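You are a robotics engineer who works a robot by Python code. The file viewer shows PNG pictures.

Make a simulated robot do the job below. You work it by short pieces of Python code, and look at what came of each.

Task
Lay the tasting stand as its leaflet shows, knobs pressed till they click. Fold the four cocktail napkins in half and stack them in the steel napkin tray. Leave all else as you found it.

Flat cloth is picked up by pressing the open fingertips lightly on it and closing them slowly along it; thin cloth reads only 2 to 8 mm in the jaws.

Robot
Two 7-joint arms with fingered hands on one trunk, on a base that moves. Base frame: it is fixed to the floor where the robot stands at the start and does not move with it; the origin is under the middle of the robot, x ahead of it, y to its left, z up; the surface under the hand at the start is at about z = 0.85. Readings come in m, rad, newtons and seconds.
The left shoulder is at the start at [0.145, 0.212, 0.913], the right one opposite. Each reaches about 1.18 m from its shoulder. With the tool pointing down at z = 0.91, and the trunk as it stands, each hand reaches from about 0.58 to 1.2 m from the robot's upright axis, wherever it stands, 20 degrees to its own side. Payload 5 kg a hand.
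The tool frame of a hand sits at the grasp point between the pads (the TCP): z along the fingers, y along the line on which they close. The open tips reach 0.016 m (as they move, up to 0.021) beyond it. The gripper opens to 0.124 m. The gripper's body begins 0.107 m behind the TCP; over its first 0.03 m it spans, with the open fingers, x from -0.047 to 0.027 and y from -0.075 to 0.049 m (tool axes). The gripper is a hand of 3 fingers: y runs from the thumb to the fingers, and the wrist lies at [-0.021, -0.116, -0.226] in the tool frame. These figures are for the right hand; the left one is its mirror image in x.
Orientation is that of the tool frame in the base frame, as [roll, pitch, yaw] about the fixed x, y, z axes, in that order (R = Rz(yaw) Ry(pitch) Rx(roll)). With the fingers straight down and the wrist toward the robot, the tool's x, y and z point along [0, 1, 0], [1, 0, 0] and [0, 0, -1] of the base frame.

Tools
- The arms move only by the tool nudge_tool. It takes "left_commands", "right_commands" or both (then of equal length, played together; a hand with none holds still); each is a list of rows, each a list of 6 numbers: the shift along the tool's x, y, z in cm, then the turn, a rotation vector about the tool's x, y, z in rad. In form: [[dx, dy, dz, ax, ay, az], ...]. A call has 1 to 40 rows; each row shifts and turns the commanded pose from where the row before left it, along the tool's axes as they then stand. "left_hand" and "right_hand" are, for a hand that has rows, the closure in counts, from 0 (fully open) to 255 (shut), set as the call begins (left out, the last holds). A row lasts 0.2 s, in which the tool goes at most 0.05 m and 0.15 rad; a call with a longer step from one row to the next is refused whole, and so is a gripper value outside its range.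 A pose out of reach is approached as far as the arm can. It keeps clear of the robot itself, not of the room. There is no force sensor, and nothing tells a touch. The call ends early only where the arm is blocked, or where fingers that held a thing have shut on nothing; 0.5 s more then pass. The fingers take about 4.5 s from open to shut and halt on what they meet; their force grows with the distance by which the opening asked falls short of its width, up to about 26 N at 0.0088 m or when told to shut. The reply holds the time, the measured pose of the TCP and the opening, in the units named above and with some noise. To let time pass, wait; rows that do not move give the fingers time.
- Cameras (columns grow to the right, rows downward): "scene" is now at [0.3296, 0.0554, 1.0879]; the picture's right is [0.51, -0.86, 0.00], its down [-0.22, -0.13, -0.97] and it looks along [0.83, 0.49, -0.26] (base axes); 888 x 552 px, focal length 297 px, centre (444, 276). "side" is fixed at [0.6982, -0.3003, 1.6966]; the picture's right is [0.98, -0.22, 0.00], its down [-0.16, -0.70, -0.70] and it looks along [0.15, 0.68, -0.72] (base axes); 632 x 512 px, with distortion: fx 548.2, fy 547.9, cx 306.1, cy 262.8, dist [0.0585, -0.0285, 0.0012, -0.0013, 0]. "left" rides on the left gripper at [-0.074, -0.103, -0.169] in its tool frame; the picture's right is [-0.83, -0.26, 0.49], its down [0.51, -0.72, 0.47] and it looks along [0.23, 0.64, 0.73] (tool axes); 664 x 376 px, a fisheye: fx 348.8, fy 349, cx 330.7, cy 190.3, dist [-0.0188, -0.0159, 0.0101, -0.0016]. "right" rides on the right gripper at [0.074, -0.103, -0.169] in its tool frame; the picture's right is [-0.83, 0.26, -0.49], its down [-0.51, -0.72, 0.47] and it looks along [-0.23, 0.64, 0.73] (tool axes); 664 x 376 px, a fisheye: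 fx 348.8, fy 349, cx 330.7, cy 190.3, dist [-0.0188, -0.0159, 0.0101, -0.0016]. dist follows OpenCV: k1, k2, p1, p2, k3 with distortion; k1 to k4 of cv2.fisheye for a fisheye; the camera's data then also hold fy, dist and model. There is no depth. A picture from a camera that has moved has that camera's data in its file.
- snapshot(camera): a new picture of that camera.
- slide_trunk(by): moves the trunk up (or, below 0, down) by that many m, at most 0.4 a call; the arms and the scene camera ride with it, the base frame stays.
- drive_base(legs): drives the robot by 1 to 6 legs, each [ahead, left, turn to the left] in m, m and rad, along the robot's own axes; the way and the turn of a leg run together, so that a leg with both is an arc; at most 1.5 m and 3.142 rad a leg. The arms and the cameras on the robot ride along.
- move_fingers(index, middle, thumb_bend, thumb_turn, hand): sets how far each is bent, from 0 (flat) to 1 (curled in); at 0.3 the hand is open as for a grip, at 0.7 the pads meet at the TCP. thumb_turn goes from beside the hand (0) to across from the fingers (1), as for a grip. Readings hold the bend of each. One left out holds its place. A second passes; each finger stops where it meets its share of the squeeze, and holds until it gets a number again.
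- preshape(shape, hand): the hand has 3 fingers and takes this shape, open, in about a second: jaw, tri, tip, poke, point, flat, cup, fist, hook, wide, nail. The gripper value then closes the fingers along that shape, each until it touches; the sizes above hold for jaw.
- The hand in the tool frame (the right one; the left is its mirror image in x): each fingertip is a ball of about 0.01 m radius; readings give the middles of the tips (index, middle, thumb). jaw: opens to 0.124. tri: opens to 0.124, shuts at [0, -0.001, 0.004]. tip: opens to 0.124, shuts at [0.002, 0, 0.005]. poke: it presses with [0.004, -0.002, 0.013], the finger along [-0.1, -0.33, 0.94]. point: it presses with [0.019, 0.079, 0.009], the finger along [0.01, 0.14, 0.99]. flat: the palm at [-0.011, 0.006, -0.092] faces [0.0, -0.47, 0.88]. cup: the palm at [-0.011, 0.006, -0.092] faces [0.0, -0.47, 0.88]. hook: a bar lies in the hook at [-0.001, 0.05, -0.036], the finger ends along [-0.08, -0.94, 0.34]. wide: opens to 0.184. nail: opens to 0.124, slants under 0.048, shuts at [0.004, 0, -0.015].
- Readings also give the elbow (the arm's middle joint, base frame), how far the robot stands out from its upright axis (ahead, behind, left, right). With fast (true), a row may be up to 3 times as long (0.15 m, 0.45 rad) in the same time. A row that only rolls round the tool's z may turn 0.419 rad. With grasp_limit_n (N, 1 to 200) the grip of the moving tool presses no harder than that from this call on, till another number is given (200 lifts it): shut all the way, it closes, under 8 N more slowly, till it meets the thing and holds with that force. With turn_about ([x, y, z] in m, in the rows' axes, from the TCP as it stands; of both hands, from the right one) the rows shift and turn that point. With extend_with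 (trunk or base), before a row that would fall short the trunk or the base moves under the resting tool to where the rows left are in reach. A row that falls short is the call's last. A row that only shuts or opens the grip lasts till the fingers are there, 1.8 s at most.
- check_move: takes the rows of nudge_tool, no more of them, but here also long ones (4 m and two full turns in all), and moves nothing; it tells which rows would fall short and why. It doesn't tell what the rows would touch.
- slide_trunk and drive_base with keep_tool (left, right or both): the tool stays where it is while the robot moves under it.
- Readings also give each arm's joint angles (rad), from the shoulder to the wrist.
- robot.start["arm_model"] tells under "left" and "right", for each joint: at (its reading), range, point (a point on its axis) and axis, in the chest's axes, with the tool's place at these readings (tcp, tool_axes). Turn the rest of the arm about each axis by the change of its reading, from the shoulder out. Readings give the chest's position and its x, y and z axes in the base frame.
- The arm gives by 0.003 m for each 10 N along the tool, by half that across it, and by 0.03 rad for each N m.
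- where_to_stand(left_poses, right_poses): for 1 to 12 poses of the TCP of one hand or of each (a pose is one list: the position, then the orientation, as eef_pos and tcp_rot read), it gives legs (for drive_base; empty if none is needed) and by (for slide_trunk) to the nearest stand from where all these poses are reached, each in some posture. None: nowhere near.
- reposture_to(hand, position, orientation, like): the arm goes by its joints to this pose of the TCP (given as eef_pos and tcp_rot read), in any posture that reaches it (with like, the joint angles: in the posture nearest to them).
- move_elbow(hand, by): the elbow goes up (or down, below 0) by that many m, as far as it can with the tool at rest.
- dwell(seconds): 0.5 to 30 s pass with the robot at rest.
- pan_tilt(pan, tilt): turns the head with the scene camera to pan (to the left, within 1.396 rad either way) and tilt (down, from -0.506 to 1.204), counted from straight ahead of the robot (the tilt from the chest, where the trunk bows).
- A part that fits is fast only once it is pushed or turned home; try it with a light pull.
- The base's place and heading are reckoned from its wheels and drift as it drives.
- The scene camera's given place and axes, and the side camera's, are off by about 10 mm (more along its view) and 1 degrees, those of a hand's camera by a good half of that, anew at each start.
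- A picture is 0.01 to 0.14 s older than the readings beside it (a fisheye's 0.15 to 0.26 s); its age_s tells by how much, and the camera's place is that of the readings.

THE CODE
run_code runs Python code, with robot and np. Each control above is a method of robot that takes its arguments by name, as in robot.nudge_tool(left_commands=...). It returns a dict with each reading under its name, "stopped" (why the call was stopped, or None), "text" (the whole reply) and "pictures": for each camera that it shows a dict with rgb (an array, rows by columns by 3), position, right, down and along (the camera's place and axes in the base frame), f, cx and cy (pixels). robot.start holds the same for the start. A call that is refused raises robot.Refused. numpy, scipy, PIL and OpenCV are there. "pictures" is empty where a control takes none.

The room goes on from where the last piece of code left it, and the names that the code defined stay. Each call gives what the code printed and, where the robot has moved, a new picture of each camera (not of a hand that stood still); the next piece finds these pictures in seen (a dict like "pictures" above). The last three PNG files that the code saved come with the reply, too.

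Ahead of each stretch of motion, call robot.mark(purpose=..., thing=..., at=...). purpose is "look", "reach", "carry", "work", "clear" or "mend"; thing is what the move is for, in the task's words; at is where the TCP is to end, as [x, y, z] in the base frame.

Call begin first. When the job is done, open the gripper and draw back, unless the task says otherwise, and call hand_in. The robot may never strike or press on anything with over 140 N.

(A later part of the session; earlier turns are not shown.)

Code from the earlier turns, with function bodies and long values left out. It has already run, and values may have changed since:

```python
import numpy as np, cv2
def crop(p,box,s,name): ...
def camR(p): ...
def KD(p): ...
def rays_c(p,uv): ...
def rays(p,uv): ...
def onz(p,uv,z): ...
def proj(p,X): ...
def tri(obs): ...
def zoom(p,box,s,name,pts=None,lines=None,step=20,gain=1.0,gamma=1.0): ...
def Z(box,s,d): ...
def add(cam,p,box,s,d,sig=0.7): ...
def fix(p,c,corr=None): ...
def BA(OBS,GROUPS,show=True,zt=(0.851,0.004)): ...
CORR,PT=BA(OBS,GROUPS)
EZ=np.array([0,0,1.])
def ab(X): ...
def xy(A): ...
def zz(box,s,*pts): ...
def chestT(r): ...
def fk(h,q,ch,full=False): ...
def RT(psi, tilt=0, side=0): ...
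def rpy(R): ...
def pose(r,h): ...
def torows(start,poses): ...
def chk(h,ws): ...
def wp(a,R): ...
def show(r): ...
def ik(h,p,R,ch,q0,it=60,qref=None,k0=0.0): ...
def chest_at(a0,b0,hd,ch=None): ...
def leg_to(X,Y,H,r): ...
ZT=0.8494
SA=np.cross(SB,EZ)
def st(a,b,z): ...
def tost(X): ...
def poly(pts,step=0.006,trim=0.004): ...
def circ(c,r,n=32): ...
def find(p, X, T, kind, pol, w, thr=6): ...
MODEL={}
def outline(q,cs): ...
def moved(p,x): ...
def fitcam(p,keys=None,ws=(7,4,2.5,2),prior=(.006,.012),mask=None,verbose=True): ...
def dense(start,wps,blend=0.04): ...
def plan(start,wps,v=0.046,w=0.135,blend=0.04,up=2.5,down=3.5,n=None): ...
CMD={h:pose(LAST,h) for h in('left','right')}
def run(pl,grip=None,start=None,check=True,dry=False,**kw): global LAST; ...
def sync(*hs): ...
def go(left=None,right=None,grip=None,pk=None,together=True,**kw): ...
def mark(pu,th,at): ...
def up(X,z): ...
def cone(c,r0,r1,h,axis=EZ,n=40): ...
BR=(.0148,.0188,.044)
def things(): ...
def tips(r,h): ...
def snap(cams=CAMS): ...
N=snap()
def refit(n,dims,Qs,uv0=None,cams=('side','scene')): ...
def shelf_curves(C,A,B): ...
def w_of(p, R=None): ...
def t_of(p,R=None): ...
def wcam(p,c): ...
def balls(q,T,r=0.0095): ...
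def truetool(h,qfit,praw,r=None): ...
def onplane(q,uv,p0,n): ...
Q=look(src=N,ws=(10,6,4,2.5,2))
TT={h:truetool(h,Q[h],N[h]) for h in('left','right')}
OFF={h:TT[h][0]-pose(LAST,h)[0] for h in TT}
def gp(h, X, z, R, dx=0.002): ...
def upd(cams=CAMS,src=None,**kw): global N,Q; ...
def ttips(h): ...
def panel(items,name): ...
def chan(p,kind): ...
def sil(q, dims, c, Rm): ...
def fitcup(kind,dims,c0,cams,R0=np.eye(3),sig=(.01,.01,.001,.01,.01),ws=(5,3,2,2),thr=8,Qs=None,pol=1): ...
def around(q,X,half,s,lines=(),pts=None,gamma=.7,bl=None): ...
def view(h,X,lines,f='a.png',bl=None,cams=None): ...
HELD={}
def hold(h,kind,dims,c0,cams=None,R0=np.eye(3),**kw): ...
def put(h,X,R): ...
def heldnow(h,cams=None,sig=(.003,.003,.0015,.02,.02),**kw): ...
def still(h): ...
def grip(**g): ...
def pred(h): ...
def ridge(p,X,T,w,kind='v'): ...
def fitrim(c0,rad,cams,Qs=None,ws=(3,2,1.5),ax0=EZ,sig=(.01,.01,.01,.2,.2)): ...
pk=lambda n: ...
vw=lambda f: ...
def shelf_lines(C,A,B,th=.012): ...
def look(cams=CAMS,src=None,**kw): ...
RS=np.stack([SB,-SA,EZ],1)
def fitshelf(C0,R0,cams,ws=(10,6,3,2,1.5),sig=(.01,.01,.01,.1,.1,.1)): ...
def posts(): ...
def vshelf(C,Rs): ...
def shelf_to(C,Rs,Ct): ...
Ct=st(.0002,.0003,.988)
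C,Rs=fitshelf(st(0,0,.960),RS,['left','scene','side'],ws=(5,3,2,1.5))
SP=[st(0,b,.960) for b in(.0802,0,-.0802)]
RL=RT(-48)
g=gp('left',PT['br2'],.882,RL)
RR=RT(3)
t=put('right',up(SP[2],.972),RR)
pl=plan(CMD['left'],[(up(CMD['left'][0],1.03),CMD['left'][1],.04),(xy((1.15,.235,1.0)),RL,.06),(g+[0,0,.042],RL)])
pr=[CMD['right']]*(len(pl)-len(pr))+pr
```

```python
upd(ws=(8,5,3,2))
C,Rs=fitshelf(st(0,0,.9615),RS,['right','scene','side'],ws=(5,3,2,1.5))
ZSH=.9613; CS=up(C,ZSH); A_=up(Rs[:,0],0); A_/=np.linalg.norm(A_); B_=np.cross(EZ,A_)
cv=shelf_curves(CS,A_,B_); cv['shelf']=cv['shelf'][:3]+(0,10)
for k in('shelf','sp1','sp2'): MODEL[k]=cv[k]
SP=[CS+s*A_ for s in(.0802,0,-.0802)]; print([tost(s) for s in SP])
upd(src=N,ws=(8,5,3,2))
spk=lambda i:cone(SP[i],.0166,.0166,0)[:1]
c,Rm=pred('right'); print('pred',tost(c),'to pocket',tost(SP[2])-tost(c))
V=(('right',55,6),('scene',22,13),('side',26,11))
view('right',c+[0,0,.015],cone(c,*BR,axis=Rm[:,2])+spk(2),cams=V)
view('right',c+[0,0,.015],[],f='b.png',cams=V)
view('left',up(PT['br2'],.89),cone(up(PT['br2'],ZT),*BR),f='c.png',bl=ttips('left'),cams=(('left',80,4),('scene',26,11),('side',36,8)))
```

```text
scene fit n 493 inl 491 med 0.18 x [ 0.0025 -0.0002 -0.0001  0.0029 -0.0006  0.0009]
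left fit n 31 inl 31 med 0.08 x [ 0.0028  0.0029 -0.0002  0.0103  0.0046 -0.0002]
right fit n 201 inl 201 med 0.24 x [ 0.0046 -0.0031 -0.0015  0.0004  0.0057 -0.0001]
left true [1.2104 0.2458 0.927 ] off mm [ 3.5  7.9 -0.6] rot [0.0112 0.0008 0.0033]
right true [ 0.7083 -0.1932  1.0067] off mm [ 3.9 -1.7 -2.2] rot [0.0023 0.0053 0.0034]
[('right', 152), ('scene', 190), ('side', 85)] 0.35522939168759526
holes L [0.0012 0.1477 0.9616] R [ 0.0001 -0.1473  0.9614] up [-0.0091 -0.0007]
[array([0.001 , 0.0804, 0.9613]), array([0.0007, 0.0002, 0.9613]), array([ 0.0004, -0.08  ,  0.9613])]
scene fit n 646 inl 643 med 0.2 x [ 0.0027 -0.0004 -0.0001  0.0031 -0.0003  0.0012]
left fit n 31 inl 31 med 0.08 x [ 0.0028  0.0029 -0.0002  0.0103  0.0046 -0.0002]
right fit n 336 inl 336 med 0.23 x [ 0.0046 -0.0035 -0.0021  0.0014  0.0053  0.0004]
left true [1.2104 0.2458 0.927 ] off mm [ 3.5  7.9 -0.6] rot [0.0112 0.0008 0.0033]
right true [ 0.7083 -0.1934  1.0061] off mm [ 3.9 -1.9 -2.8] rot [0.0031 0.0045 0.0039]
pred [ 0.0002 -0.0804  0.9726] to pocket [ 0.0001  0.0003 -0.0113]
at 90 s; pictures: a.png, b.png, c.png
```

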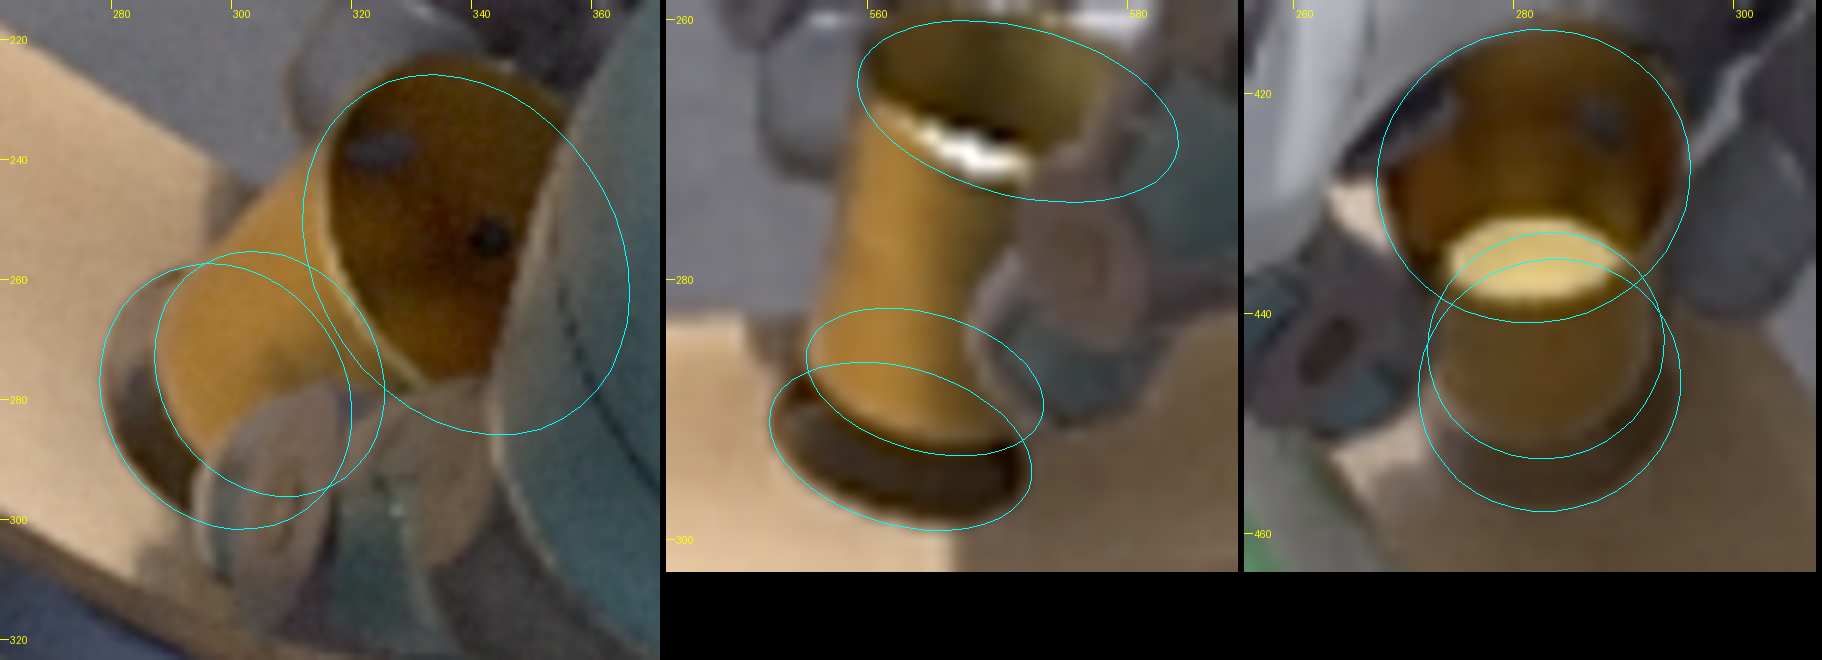

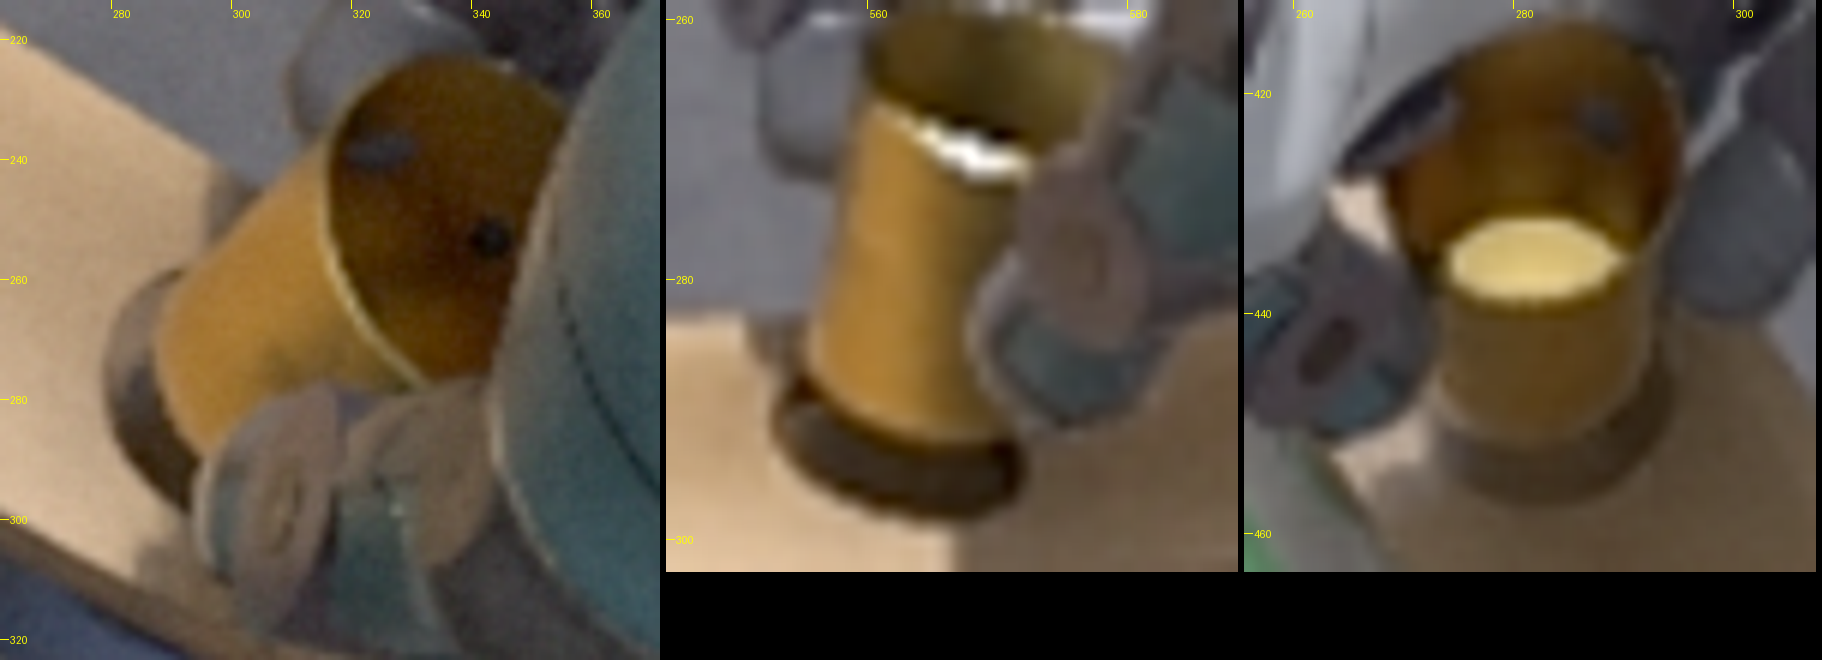

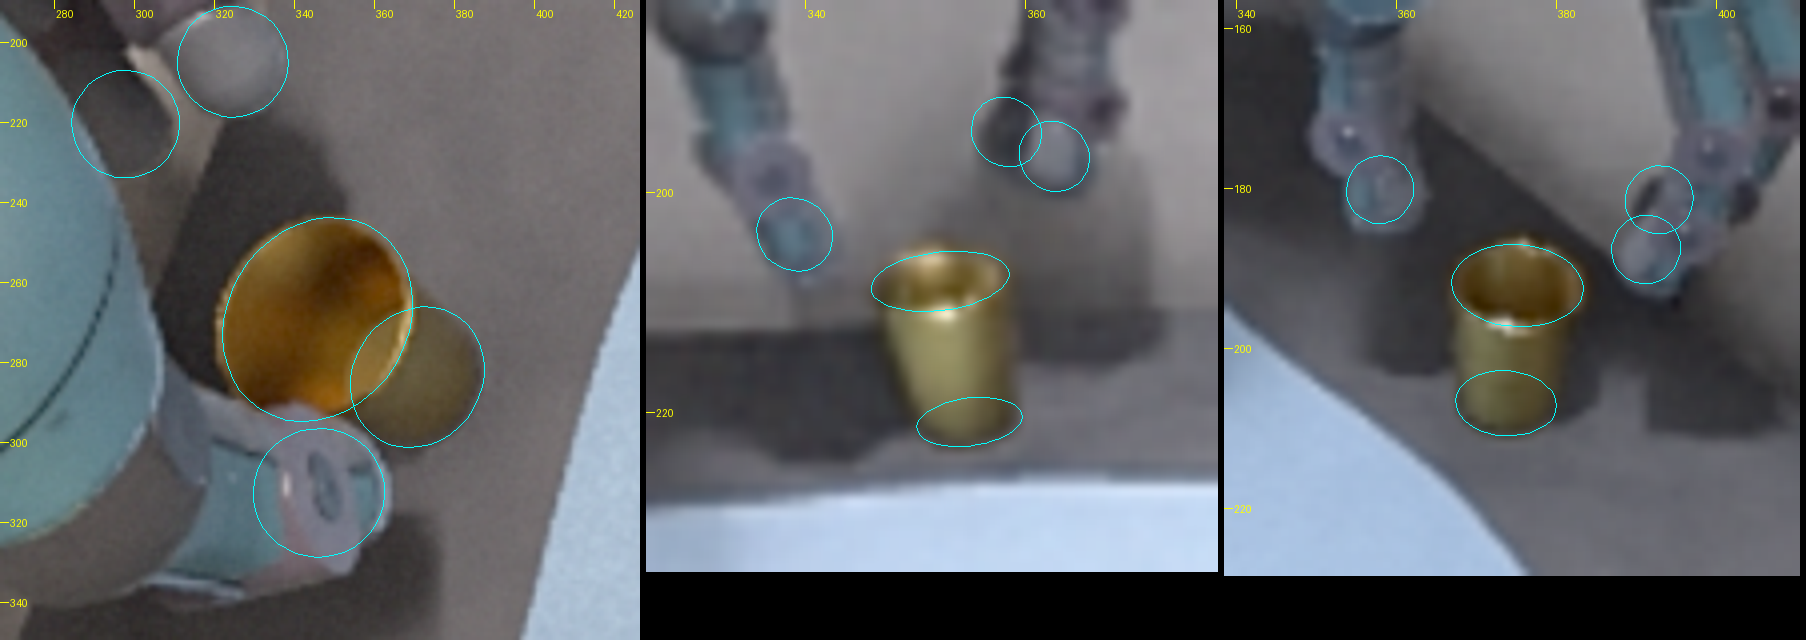

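```python
t=CMD['right'][0]+[0,0,-.0183]+.0003*SA
sync('left'); OFF['left'][2]=-.002
g=gp('left',PT['br2']+xy((.0005,.0005,0)),.8825,RL)
mark('carry','brass cup',t)
pl=plan(CMD['left'],[(up(g,.915),RL),(g,RL)],v=.02,up=1.5,down=2.5,blend=.005)
pr=plan(CMD['right'],[(t,CMD['right'][1])],v=.006,up=1,down=2)
r=run({'left':pl,'right':pr})
upd(ws=(8,5,3,2))
ZSP=ZSH-.005
c,Rm=pred('right'); print('pred',tost(c))
view('right',up(SP[2],.975),cone(up(SP[2],ZSP),*BR)+spk(2),cams=V)
view('left',up(PT['br2'],.88),cone(up(PT['br2'],ZT),*BR),f='c.png',bl=ttips('left'),cams=(('left',80,4),('scene',26,11),('side',36,8)))
```

```text
left n 5 t 91.1 at [1.2112 0.2366 0.8841] err mm [ 0.9 -0.2 -0.4] rot [ 0.002 -0.001 -0.002] gap 0.056 elbow [0.73 0.47 1.18] q [-0.901, 2.061, 1.192, 0.899, 2.159, -0.827, -0.635]
right n 5 t 91.1 at [ 0.7051 -0.192   0.9906] err mm [ 0.1 -0.5  0.4] rot [ 0.004  0.004 -0.002] gap 0.0238 elbow [ 0.26 -0.51  1.21] q [2.229, 0.614, -1.578, 2.012, 1.196, -1.127, 0.864]
scene fit n 640 inl 637 med 0.18 x [ 0.0023 -0.0001  0.0001  0.0029 -0.0005  0.0014]
left fit n 30 inl 29 med 0.18 x [ 0.0004  0.0059  0.0003  0.0053  0.0005 -0.0011]
right fit n 322 inl 321 med 0.23 x [ 0.0037 -0.0032 -0.0019  0.0014  0.005   0.0012]
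left true [1.2138 0.2469 0.8844] off mm [ 2.6 10.3  0.3] rot [ 0.0051 -0.0013  0.0024]
right true [ 0.7085 -0.1932  0.9881] off mm [ 3.3 -1.2 -2.5] rot [0.003  0.0042 0.0047]
pred [ 0.0004 -0.0802  0.9546]
at 91 s; pictures: scene, right, left, side, a.png, c.png
```

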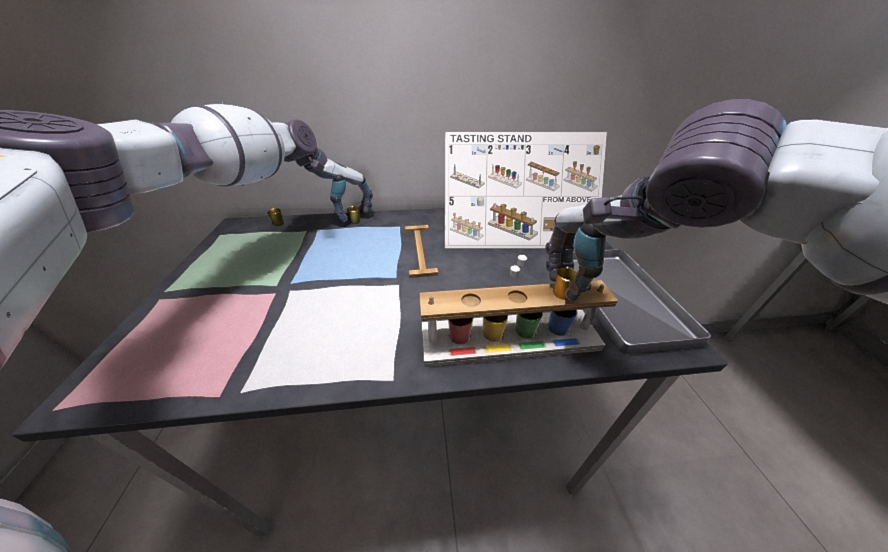

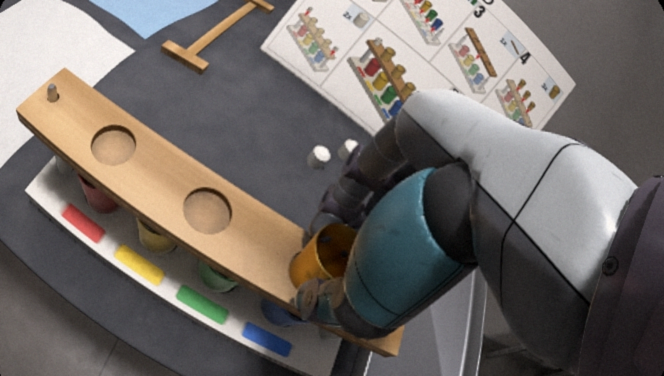

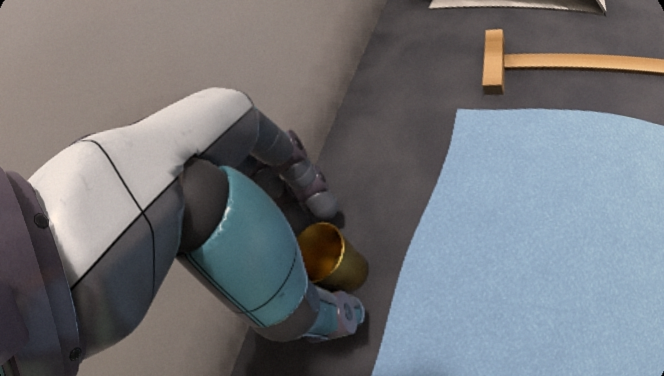

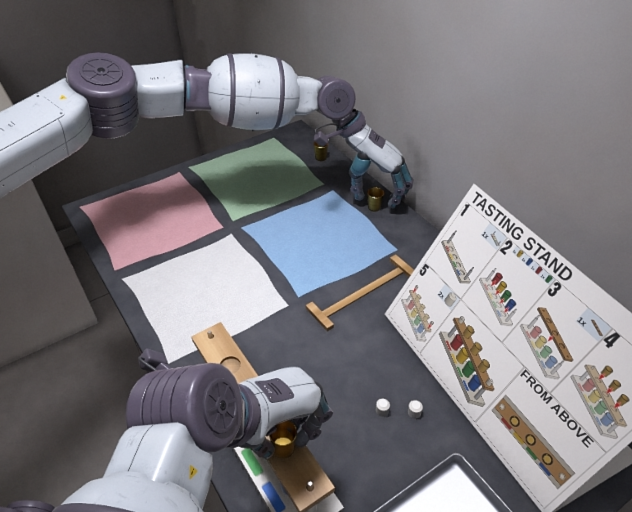

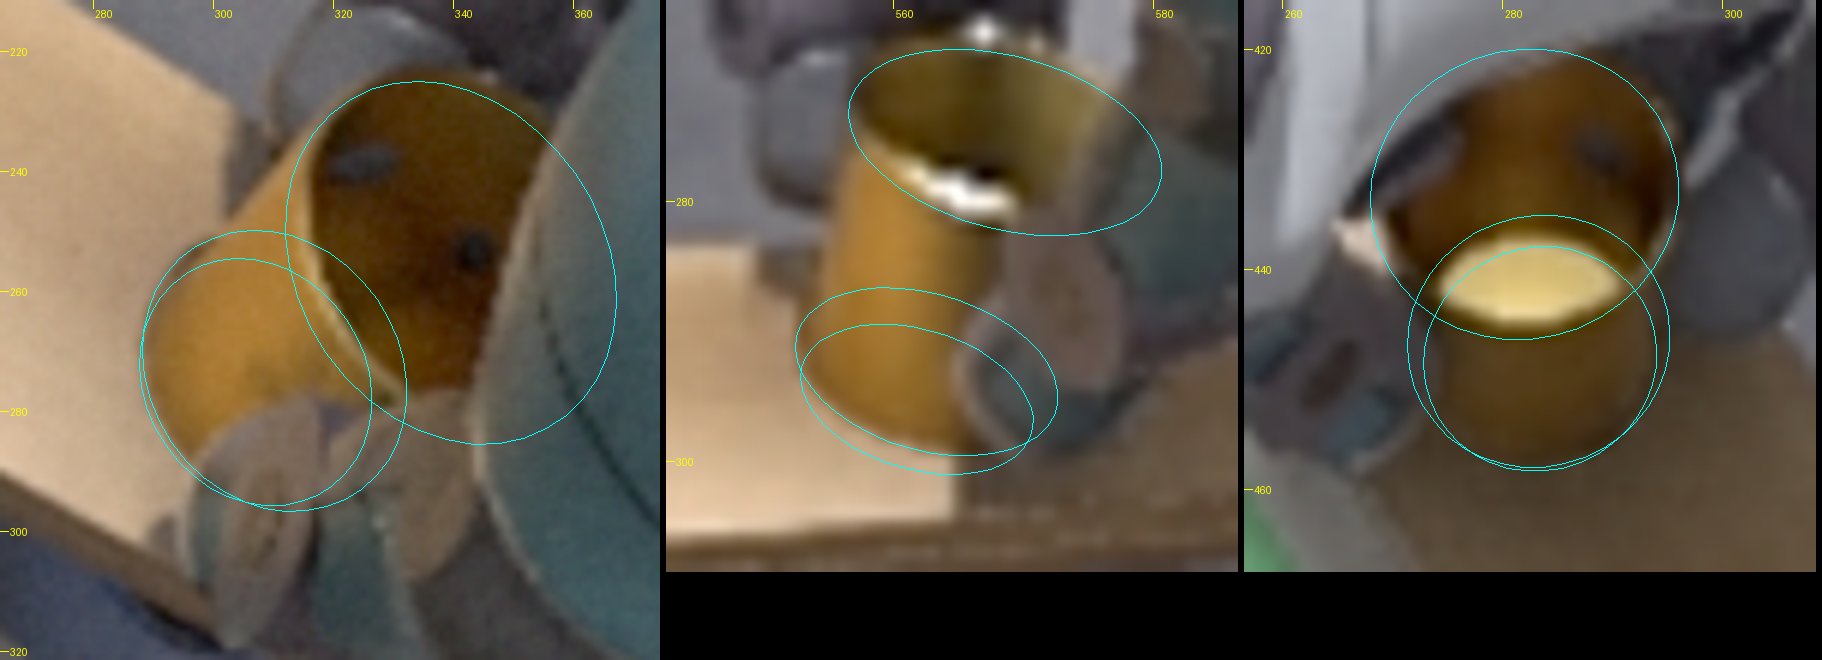

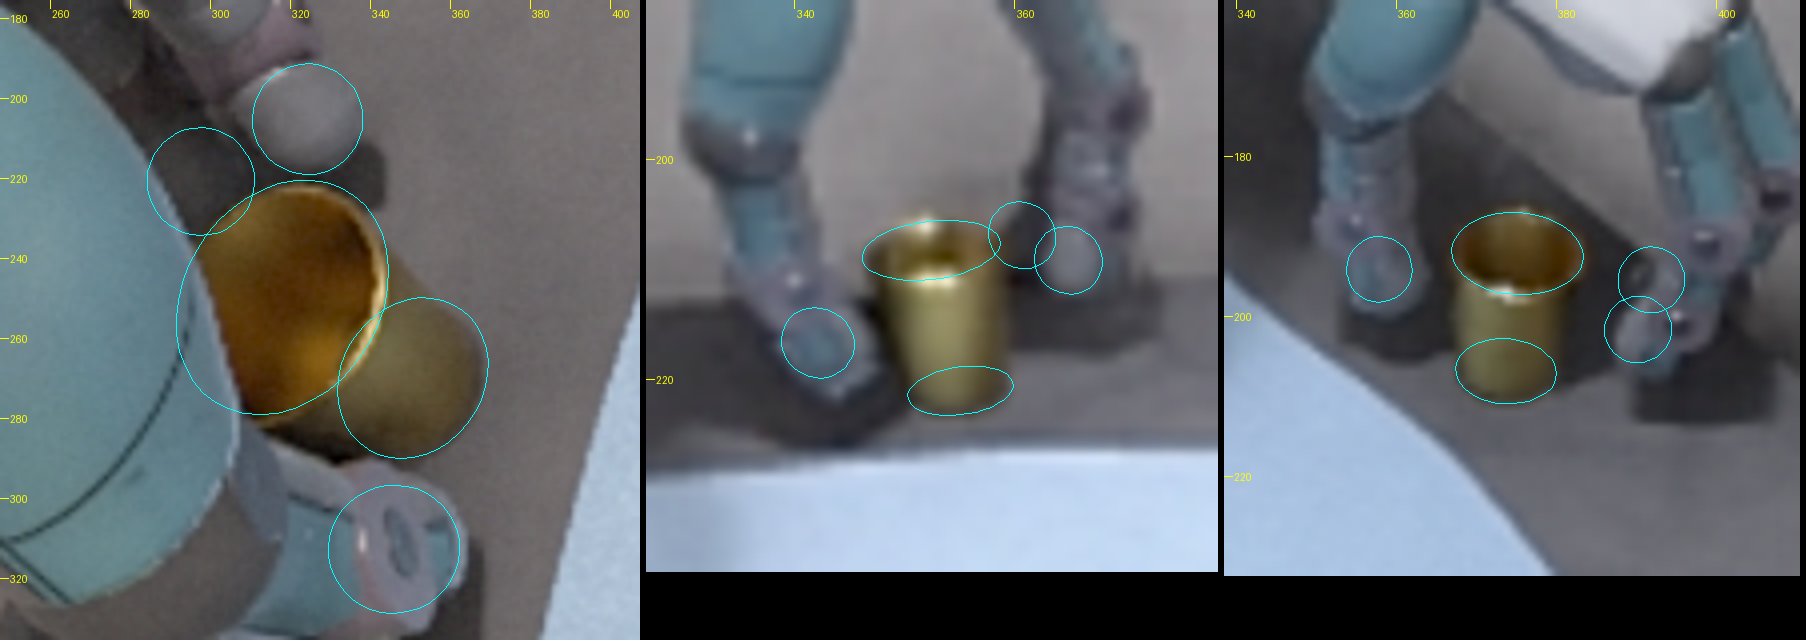

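```python
mark('clear','brass cup',CMD['right'][0]+[0,0,.05])
r=grip(left=255,right=150,lim=9)
upd(['side','scene','left'],ws=(8,5,3,2))
c,Rm=hold('left','brass',BR,up(PT['br2'],ZT),sig=(.002,.002,.0003,.003,.003))
sync(); RR=RT(10); OFF['right']=xy((.0035,-.002,-.001)); g=gp('right',PT['kn2'],.869,RR,dx=.003)
mark('reach','knob',g+[0,0,.03])
pr=plan(CMD['right'],[(up(CMD['right'][0],1.045),CMD['right'][1],.015),(xy((.86,-.21,1.03)),RR,.05),(up(g,.93),RR,.02),(g+[0,0,.03],RR)])
pl=plan(CMD['left'],[(CMD['left'][0]+xy((-.01,0,.07)),CMD['left'][1],.04),(xy((.88,.14,1.06)),RT(-35))],n=len(pr))
r=run({'left':pl,'right':pr},grip={'right':165})
upd(ws=(8,5,3,2))
view('right',up(PT['kn2'],.87),things(),bl=ttips('right'),cams=(('right',80,4),('scene',26,11),('side',36,8)))
X=up(SP[2],.98)
panel([around(Q[k],X,hf,s,cone(up(SP[2],ZSP),*BR),gamma=.8) for k,hf,s in(('scene',24,11),('side',28,10))],'b.png')
```

```text
left n 1 t 93.4 at [1.2111 0.237  0.8841] err mm [ 0.8  0.2 -0.4] rot [ 0.002 -0.002 -0.002] gap 0.0252 elbow [0.73 0.47 1.18] q [-0.901, 2.061, 1.192, 0.899, 2.159, -0.827, -0.635]
right n 1 t 93.4 at [ 0.7052 -0.1917  0.9906] err mm [ 0.1 -0.2  0.4] rot [ 0.004  0.004 -0.002] gap 0.0504 elbow [ 0.26 -0.51  1.21] q [2.229, 0.614, -1.578, 2.012, 1.196, -1.127, 0.864]
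left [[-0.0076, 0.022, 0.005], [0.0157, 0.0176, 0.0045], [0.0003, -0.027, 0.0044]]
right [[0.0085, 0.0348, 0.0047], [-0.0158, 0.0348, 0.0051], [0.0002, -0.0358, 0.0038]]
scene fit n 649 inl 646 med 0.19 x [ 0.0022 -0.0001  0.0001  0.0029 -0.0005  0.0013]
left fit n 29 inl 29 med 0.05 x [ 0.0016  0.0045 -0.0005  0.0074  0.0029 -0.0016]
left true [1.214  0.246  0.8833] off mm [ 3.   9.  -0.8] rot [0.008  0.0002 0.0019]
brass bottom [1.2155 0.2471 0.8497] axis [-0.0203 -0.0591  0.998 ] [('left', 39, 36), ('scene', 70, 68), ('side', 70, 68)]
 in tool [0.0016 0.0004 0.0336] [-0.0465  0.0239 -0.9986]
left n 13 t 96.5 at [0.8799 0.1409 1.0599] err mm [-0.1  0.9 -0.1] rot [-0.004 -0.002 -0.002] gap 0.0262 elbow [0.62 0.62 1.21] q [-0.347, 1.67, 1.136, 2.107, 1.361, -1.204, 0.653]
right n 13 t 96.5 at [ 0.9434 -0.2068  0.901 ] err mm [0.6 0.2 1. ] rot [-0.002 -0.002  0.   ] gap 0.0444 elbow [ 0.42 -0.4   1.14] q [2.079, 0.208, -1.585, 1.227, 1.337, -0.911, 0.326]
scene fit n 664 inl 661 med 0.19 x [ 0.0024 -0.0003  0.0001  0.0032 -0.0003  0.0015]
left fit n 246 inl 241 med 0.2 x [ 0.005   0.0017 -0.0022  0.0061  0.0033 -0.0013]
right fit n 14 inl 14 med 0.06 x [ 0.002  -0.0015 -0.0016 -0.0033  0.     -0.0038]
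left true [0.8854 0.1447 1.0575] off mm [ 5.5  3.9 -2.4] rot [0.0069 0.001  0.0022]
right true [ 0.946  -0.2067  0.8995] off mm [ 2.6  0.1 -1.5] rot [-0.0031  0.0011 -0.0003]
at 96 s; pictures: scene, right, left, side, a.png, b.png
```

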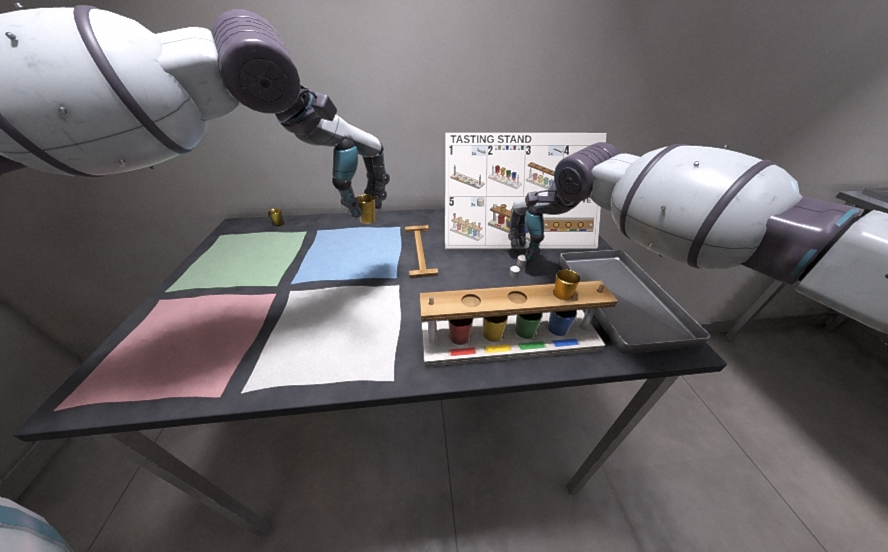

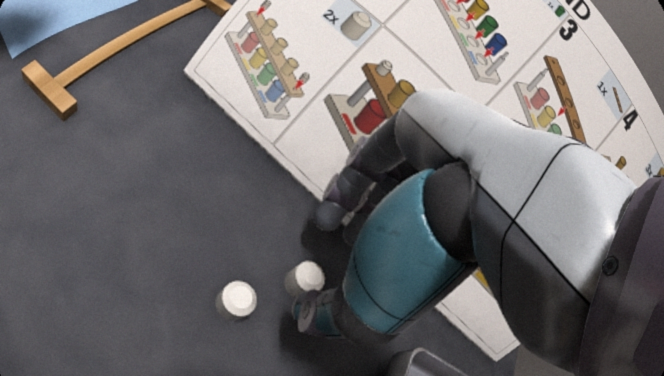

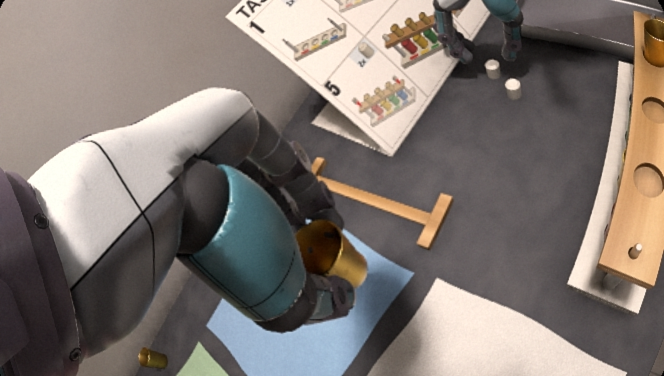

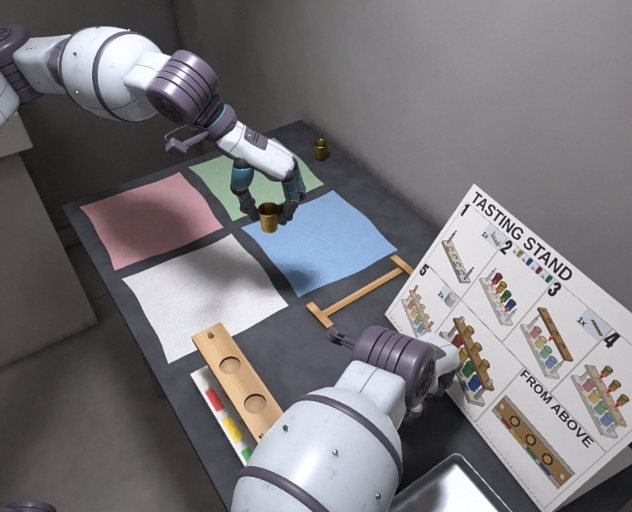

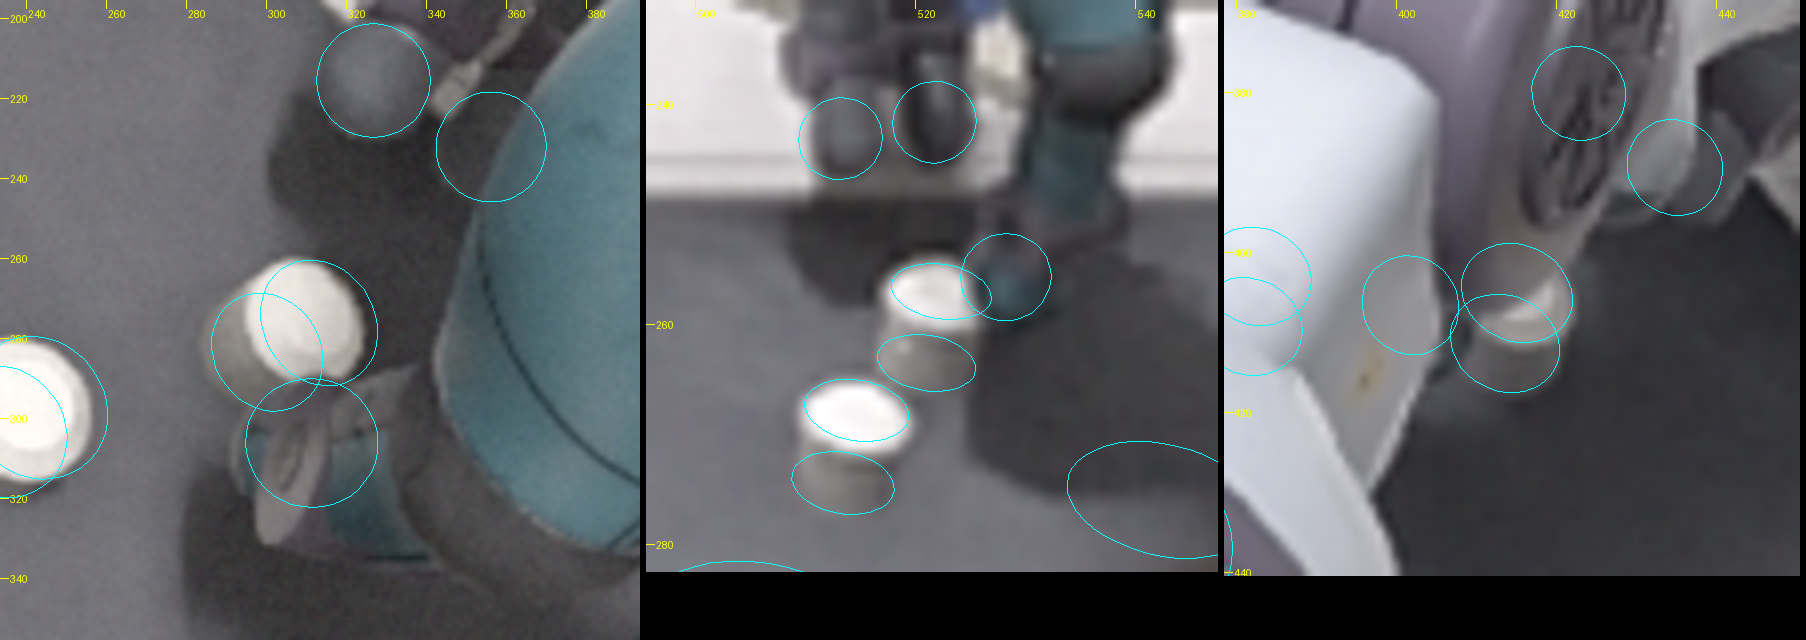

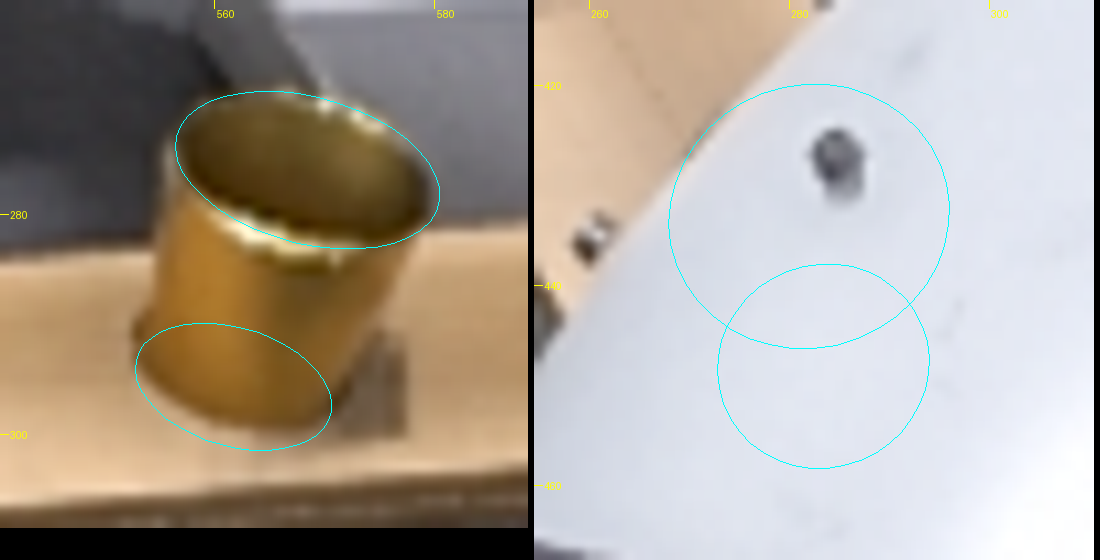

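```python
def blob(q,X,rad=20,frac=.6):
    u,v=proj(q,X)[0].round().astype(int); G=chan(q,'v')[v-rad:v+rad+1,u-rad:u+rad+1]
    m=(G>G.min()+frac*(G.max()-G.min())).astype(np.uint8); n,lab,stt,cen=cv2.connectedComponentsWithStats(m)
    i=1+np.argmin([np.linalg.norm(c-rad)+(99 if s[4]<8 else 0) for c,s in zip(cen[1:],stt[1:])]); return cen[i]+[u-rad,v-rad]
K2=onz(Q['right'],[blob(Q['right'],PT['kn2'],26,.75)],.869)[0]; K1=onz(Q['right'],[blob(Q['right'],PT['kn1'],28,.75)],.869)[0]
print(ab(K2-PT['kn2']),ab(K1-PT['kn1']))
sync('right'); g=gp('right',K2,.8695,RR,dx=.003); print(ab(g-CMD['right'][0]))
mark('reach','knob',g)
r=go(right=[(g+[0,0,.018],RR),(g,RR)],pk=dict(v=.015,up=1.5,down=2.5,blend=.004))
upd(ws=(8,5,3,2))
view('right',up(PT['kn2'],.87),things(),bl=ttips('right'),cams=(('right',70,4),('scene',24,11),('left',34,9)))
```

```text
[-0.0013  0.0047 -0.0008] [-0.002   0.0024 -0.0008]
[-0.001   0.0024 -0.03  ]
right n 5 t 97.8 at [ 0.9421 -0.2041  0.8709] err mm [-0.3  0.3 -0.1] rot [-0.002 -0.002  0.   ] gap 0.0444 elbow [ 0.42 -0.4   1.13] q [2.042, 0.204, -1.592, 1.223, 1.302, -0.885, 0.333]
scene fit n 663 inl 661 med 0.2 x [ 0.0023 -0.0002  0.0001  0.0031 -0.0002  0.0014]
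left fit n 247 inl 243 med 0.19 x [ 0.0056  0.0019 -0.0019  0.0053  0.0057 -0.0018]
right fit n 7 inl 7 med 0.03 x [ 0.002  -0.0011 -0.0017 -0.0028 -0.0013 -0.0021]
left true [0.8858 0.1445 1.0584] off mm [ 5.6  3.8 -2.4] rot [0.007  0.0035 0.0017]
right true [ 0.9451 -0.2034  0.8694] off mm [ 3.1  0.7 -1.5] rot [-0.0031 -0.0003  0.0014]
at 98 s; pictures: scene, right, side, a.png
```

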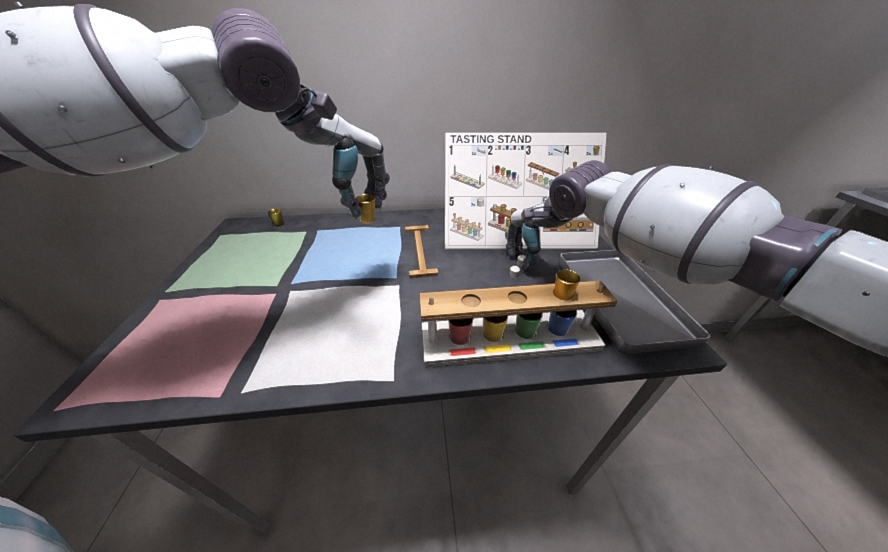

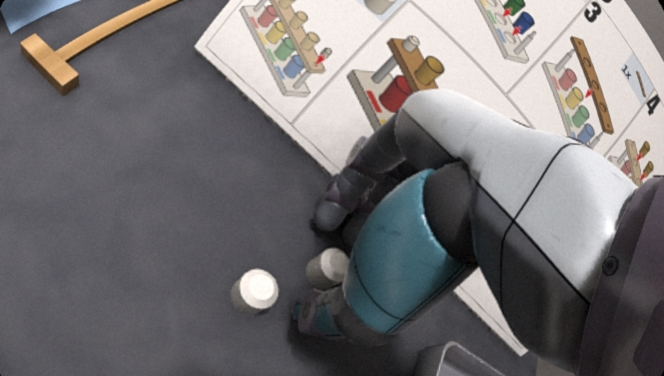

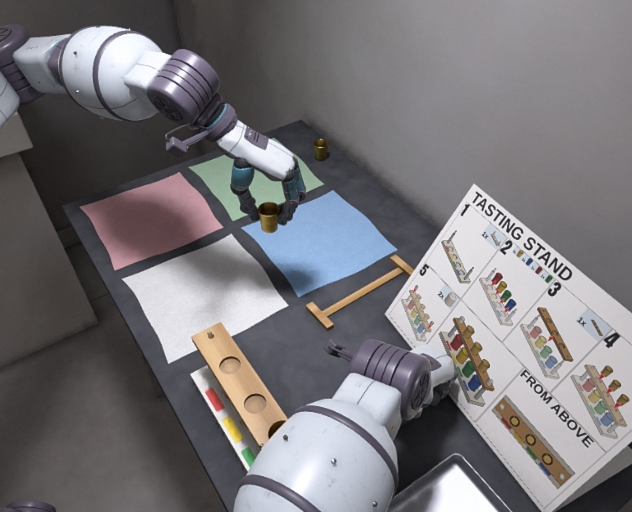

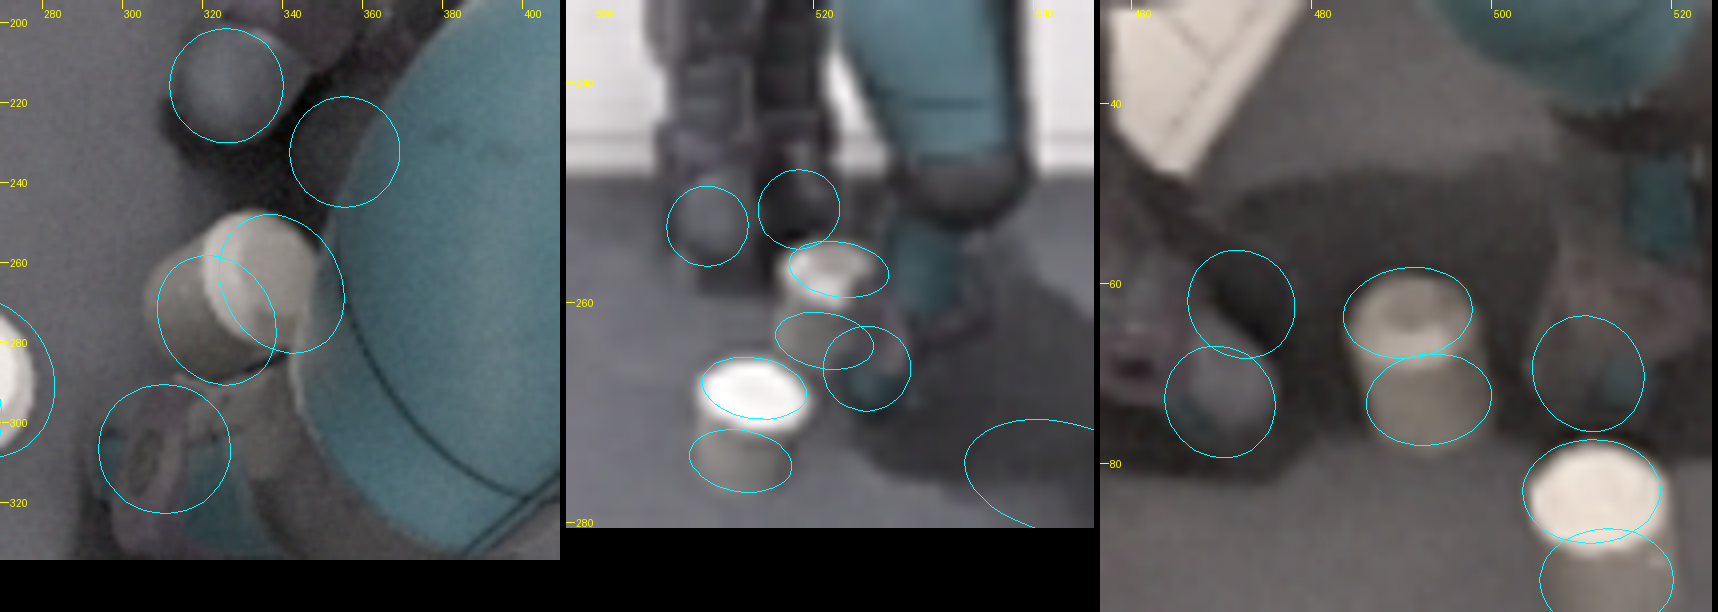

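```python
g=CMD['right'][0]-.0028*RR[:,0]+[0,0,-.001]
mark('reach','knob',g)
r=go(right=[(g,RR)],pk=dict(up=1,down=1))
r=grip(right=255,lim=15)
upd(['side','scene','right','left'],ws=(8,5,3,2))
view('right',up(PT['kn2'],.87),things(),bl=ttips('right'),cams=(('right',70,4),('scene',24,11),('left',34,9)))
c,Rm=pred('left')
view('left',c+[0,0,.02],cone(c,*BR,axis=Rm[:,2]),f='b.png',cams=(('left',55,6),('scene',22,13),('side',26,11)))
```

```text
right n 2 t 98.7 at [ 0.9434 -0.2072  0.8703] err mm [ 0.5 -0.1  0.3] rot [-0.001 -0.004  0.   ] gap 0.0444 elbow [ 0.42 -0.4   1.13] q [2.049, 0.204, -1.607, 1.218, 1.318, -0.871, 0.33]
right n 1 t 101.0 at [ 0.9431 -0.2073  0.8701] err mm [ 0.2 -0.2  0.1] rot [-0.001 -0.004  0.   ] gap 0.0124 elbow [ 0.42 -0.4   1.13] q [2.049, 0.204, -1.607, 1.218, 1.318, -0.873, 0.33]
right [[0.0086, 0.0135, 0.0048], [-0.0146, 0.0133, 0.0048], [0.0002, -0.0185, 0.0028]]
scene fit n 663 inl 662 med 0.2 x [ 0.0023 -0.0001  0.      0.003  -0.0003  0.0014]
right fit n 6 inl 6 med 0.03 x [ 0.0021 -0.0013 -0.002  -0.0031 -0.0015 -0.0022]
left fit n 245 inl 241 med 0.19 x [ 0.0057  0.0019 -0.002   0.0052  0.0059 -0.0019]
left true [0.8858 0.1445 1.0584] off mm [ 5.7  3.8 -2.5] rot [0.0069 0.0037 0.0016]
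right true [ 0.9462 -0.2069  0.8683] off mm [ 3.1  0.4 -1.8] rot [-0.0034 -0.0003  0.0013]
at 101 s; pictures: scene, right, side, a.png, b.png
```

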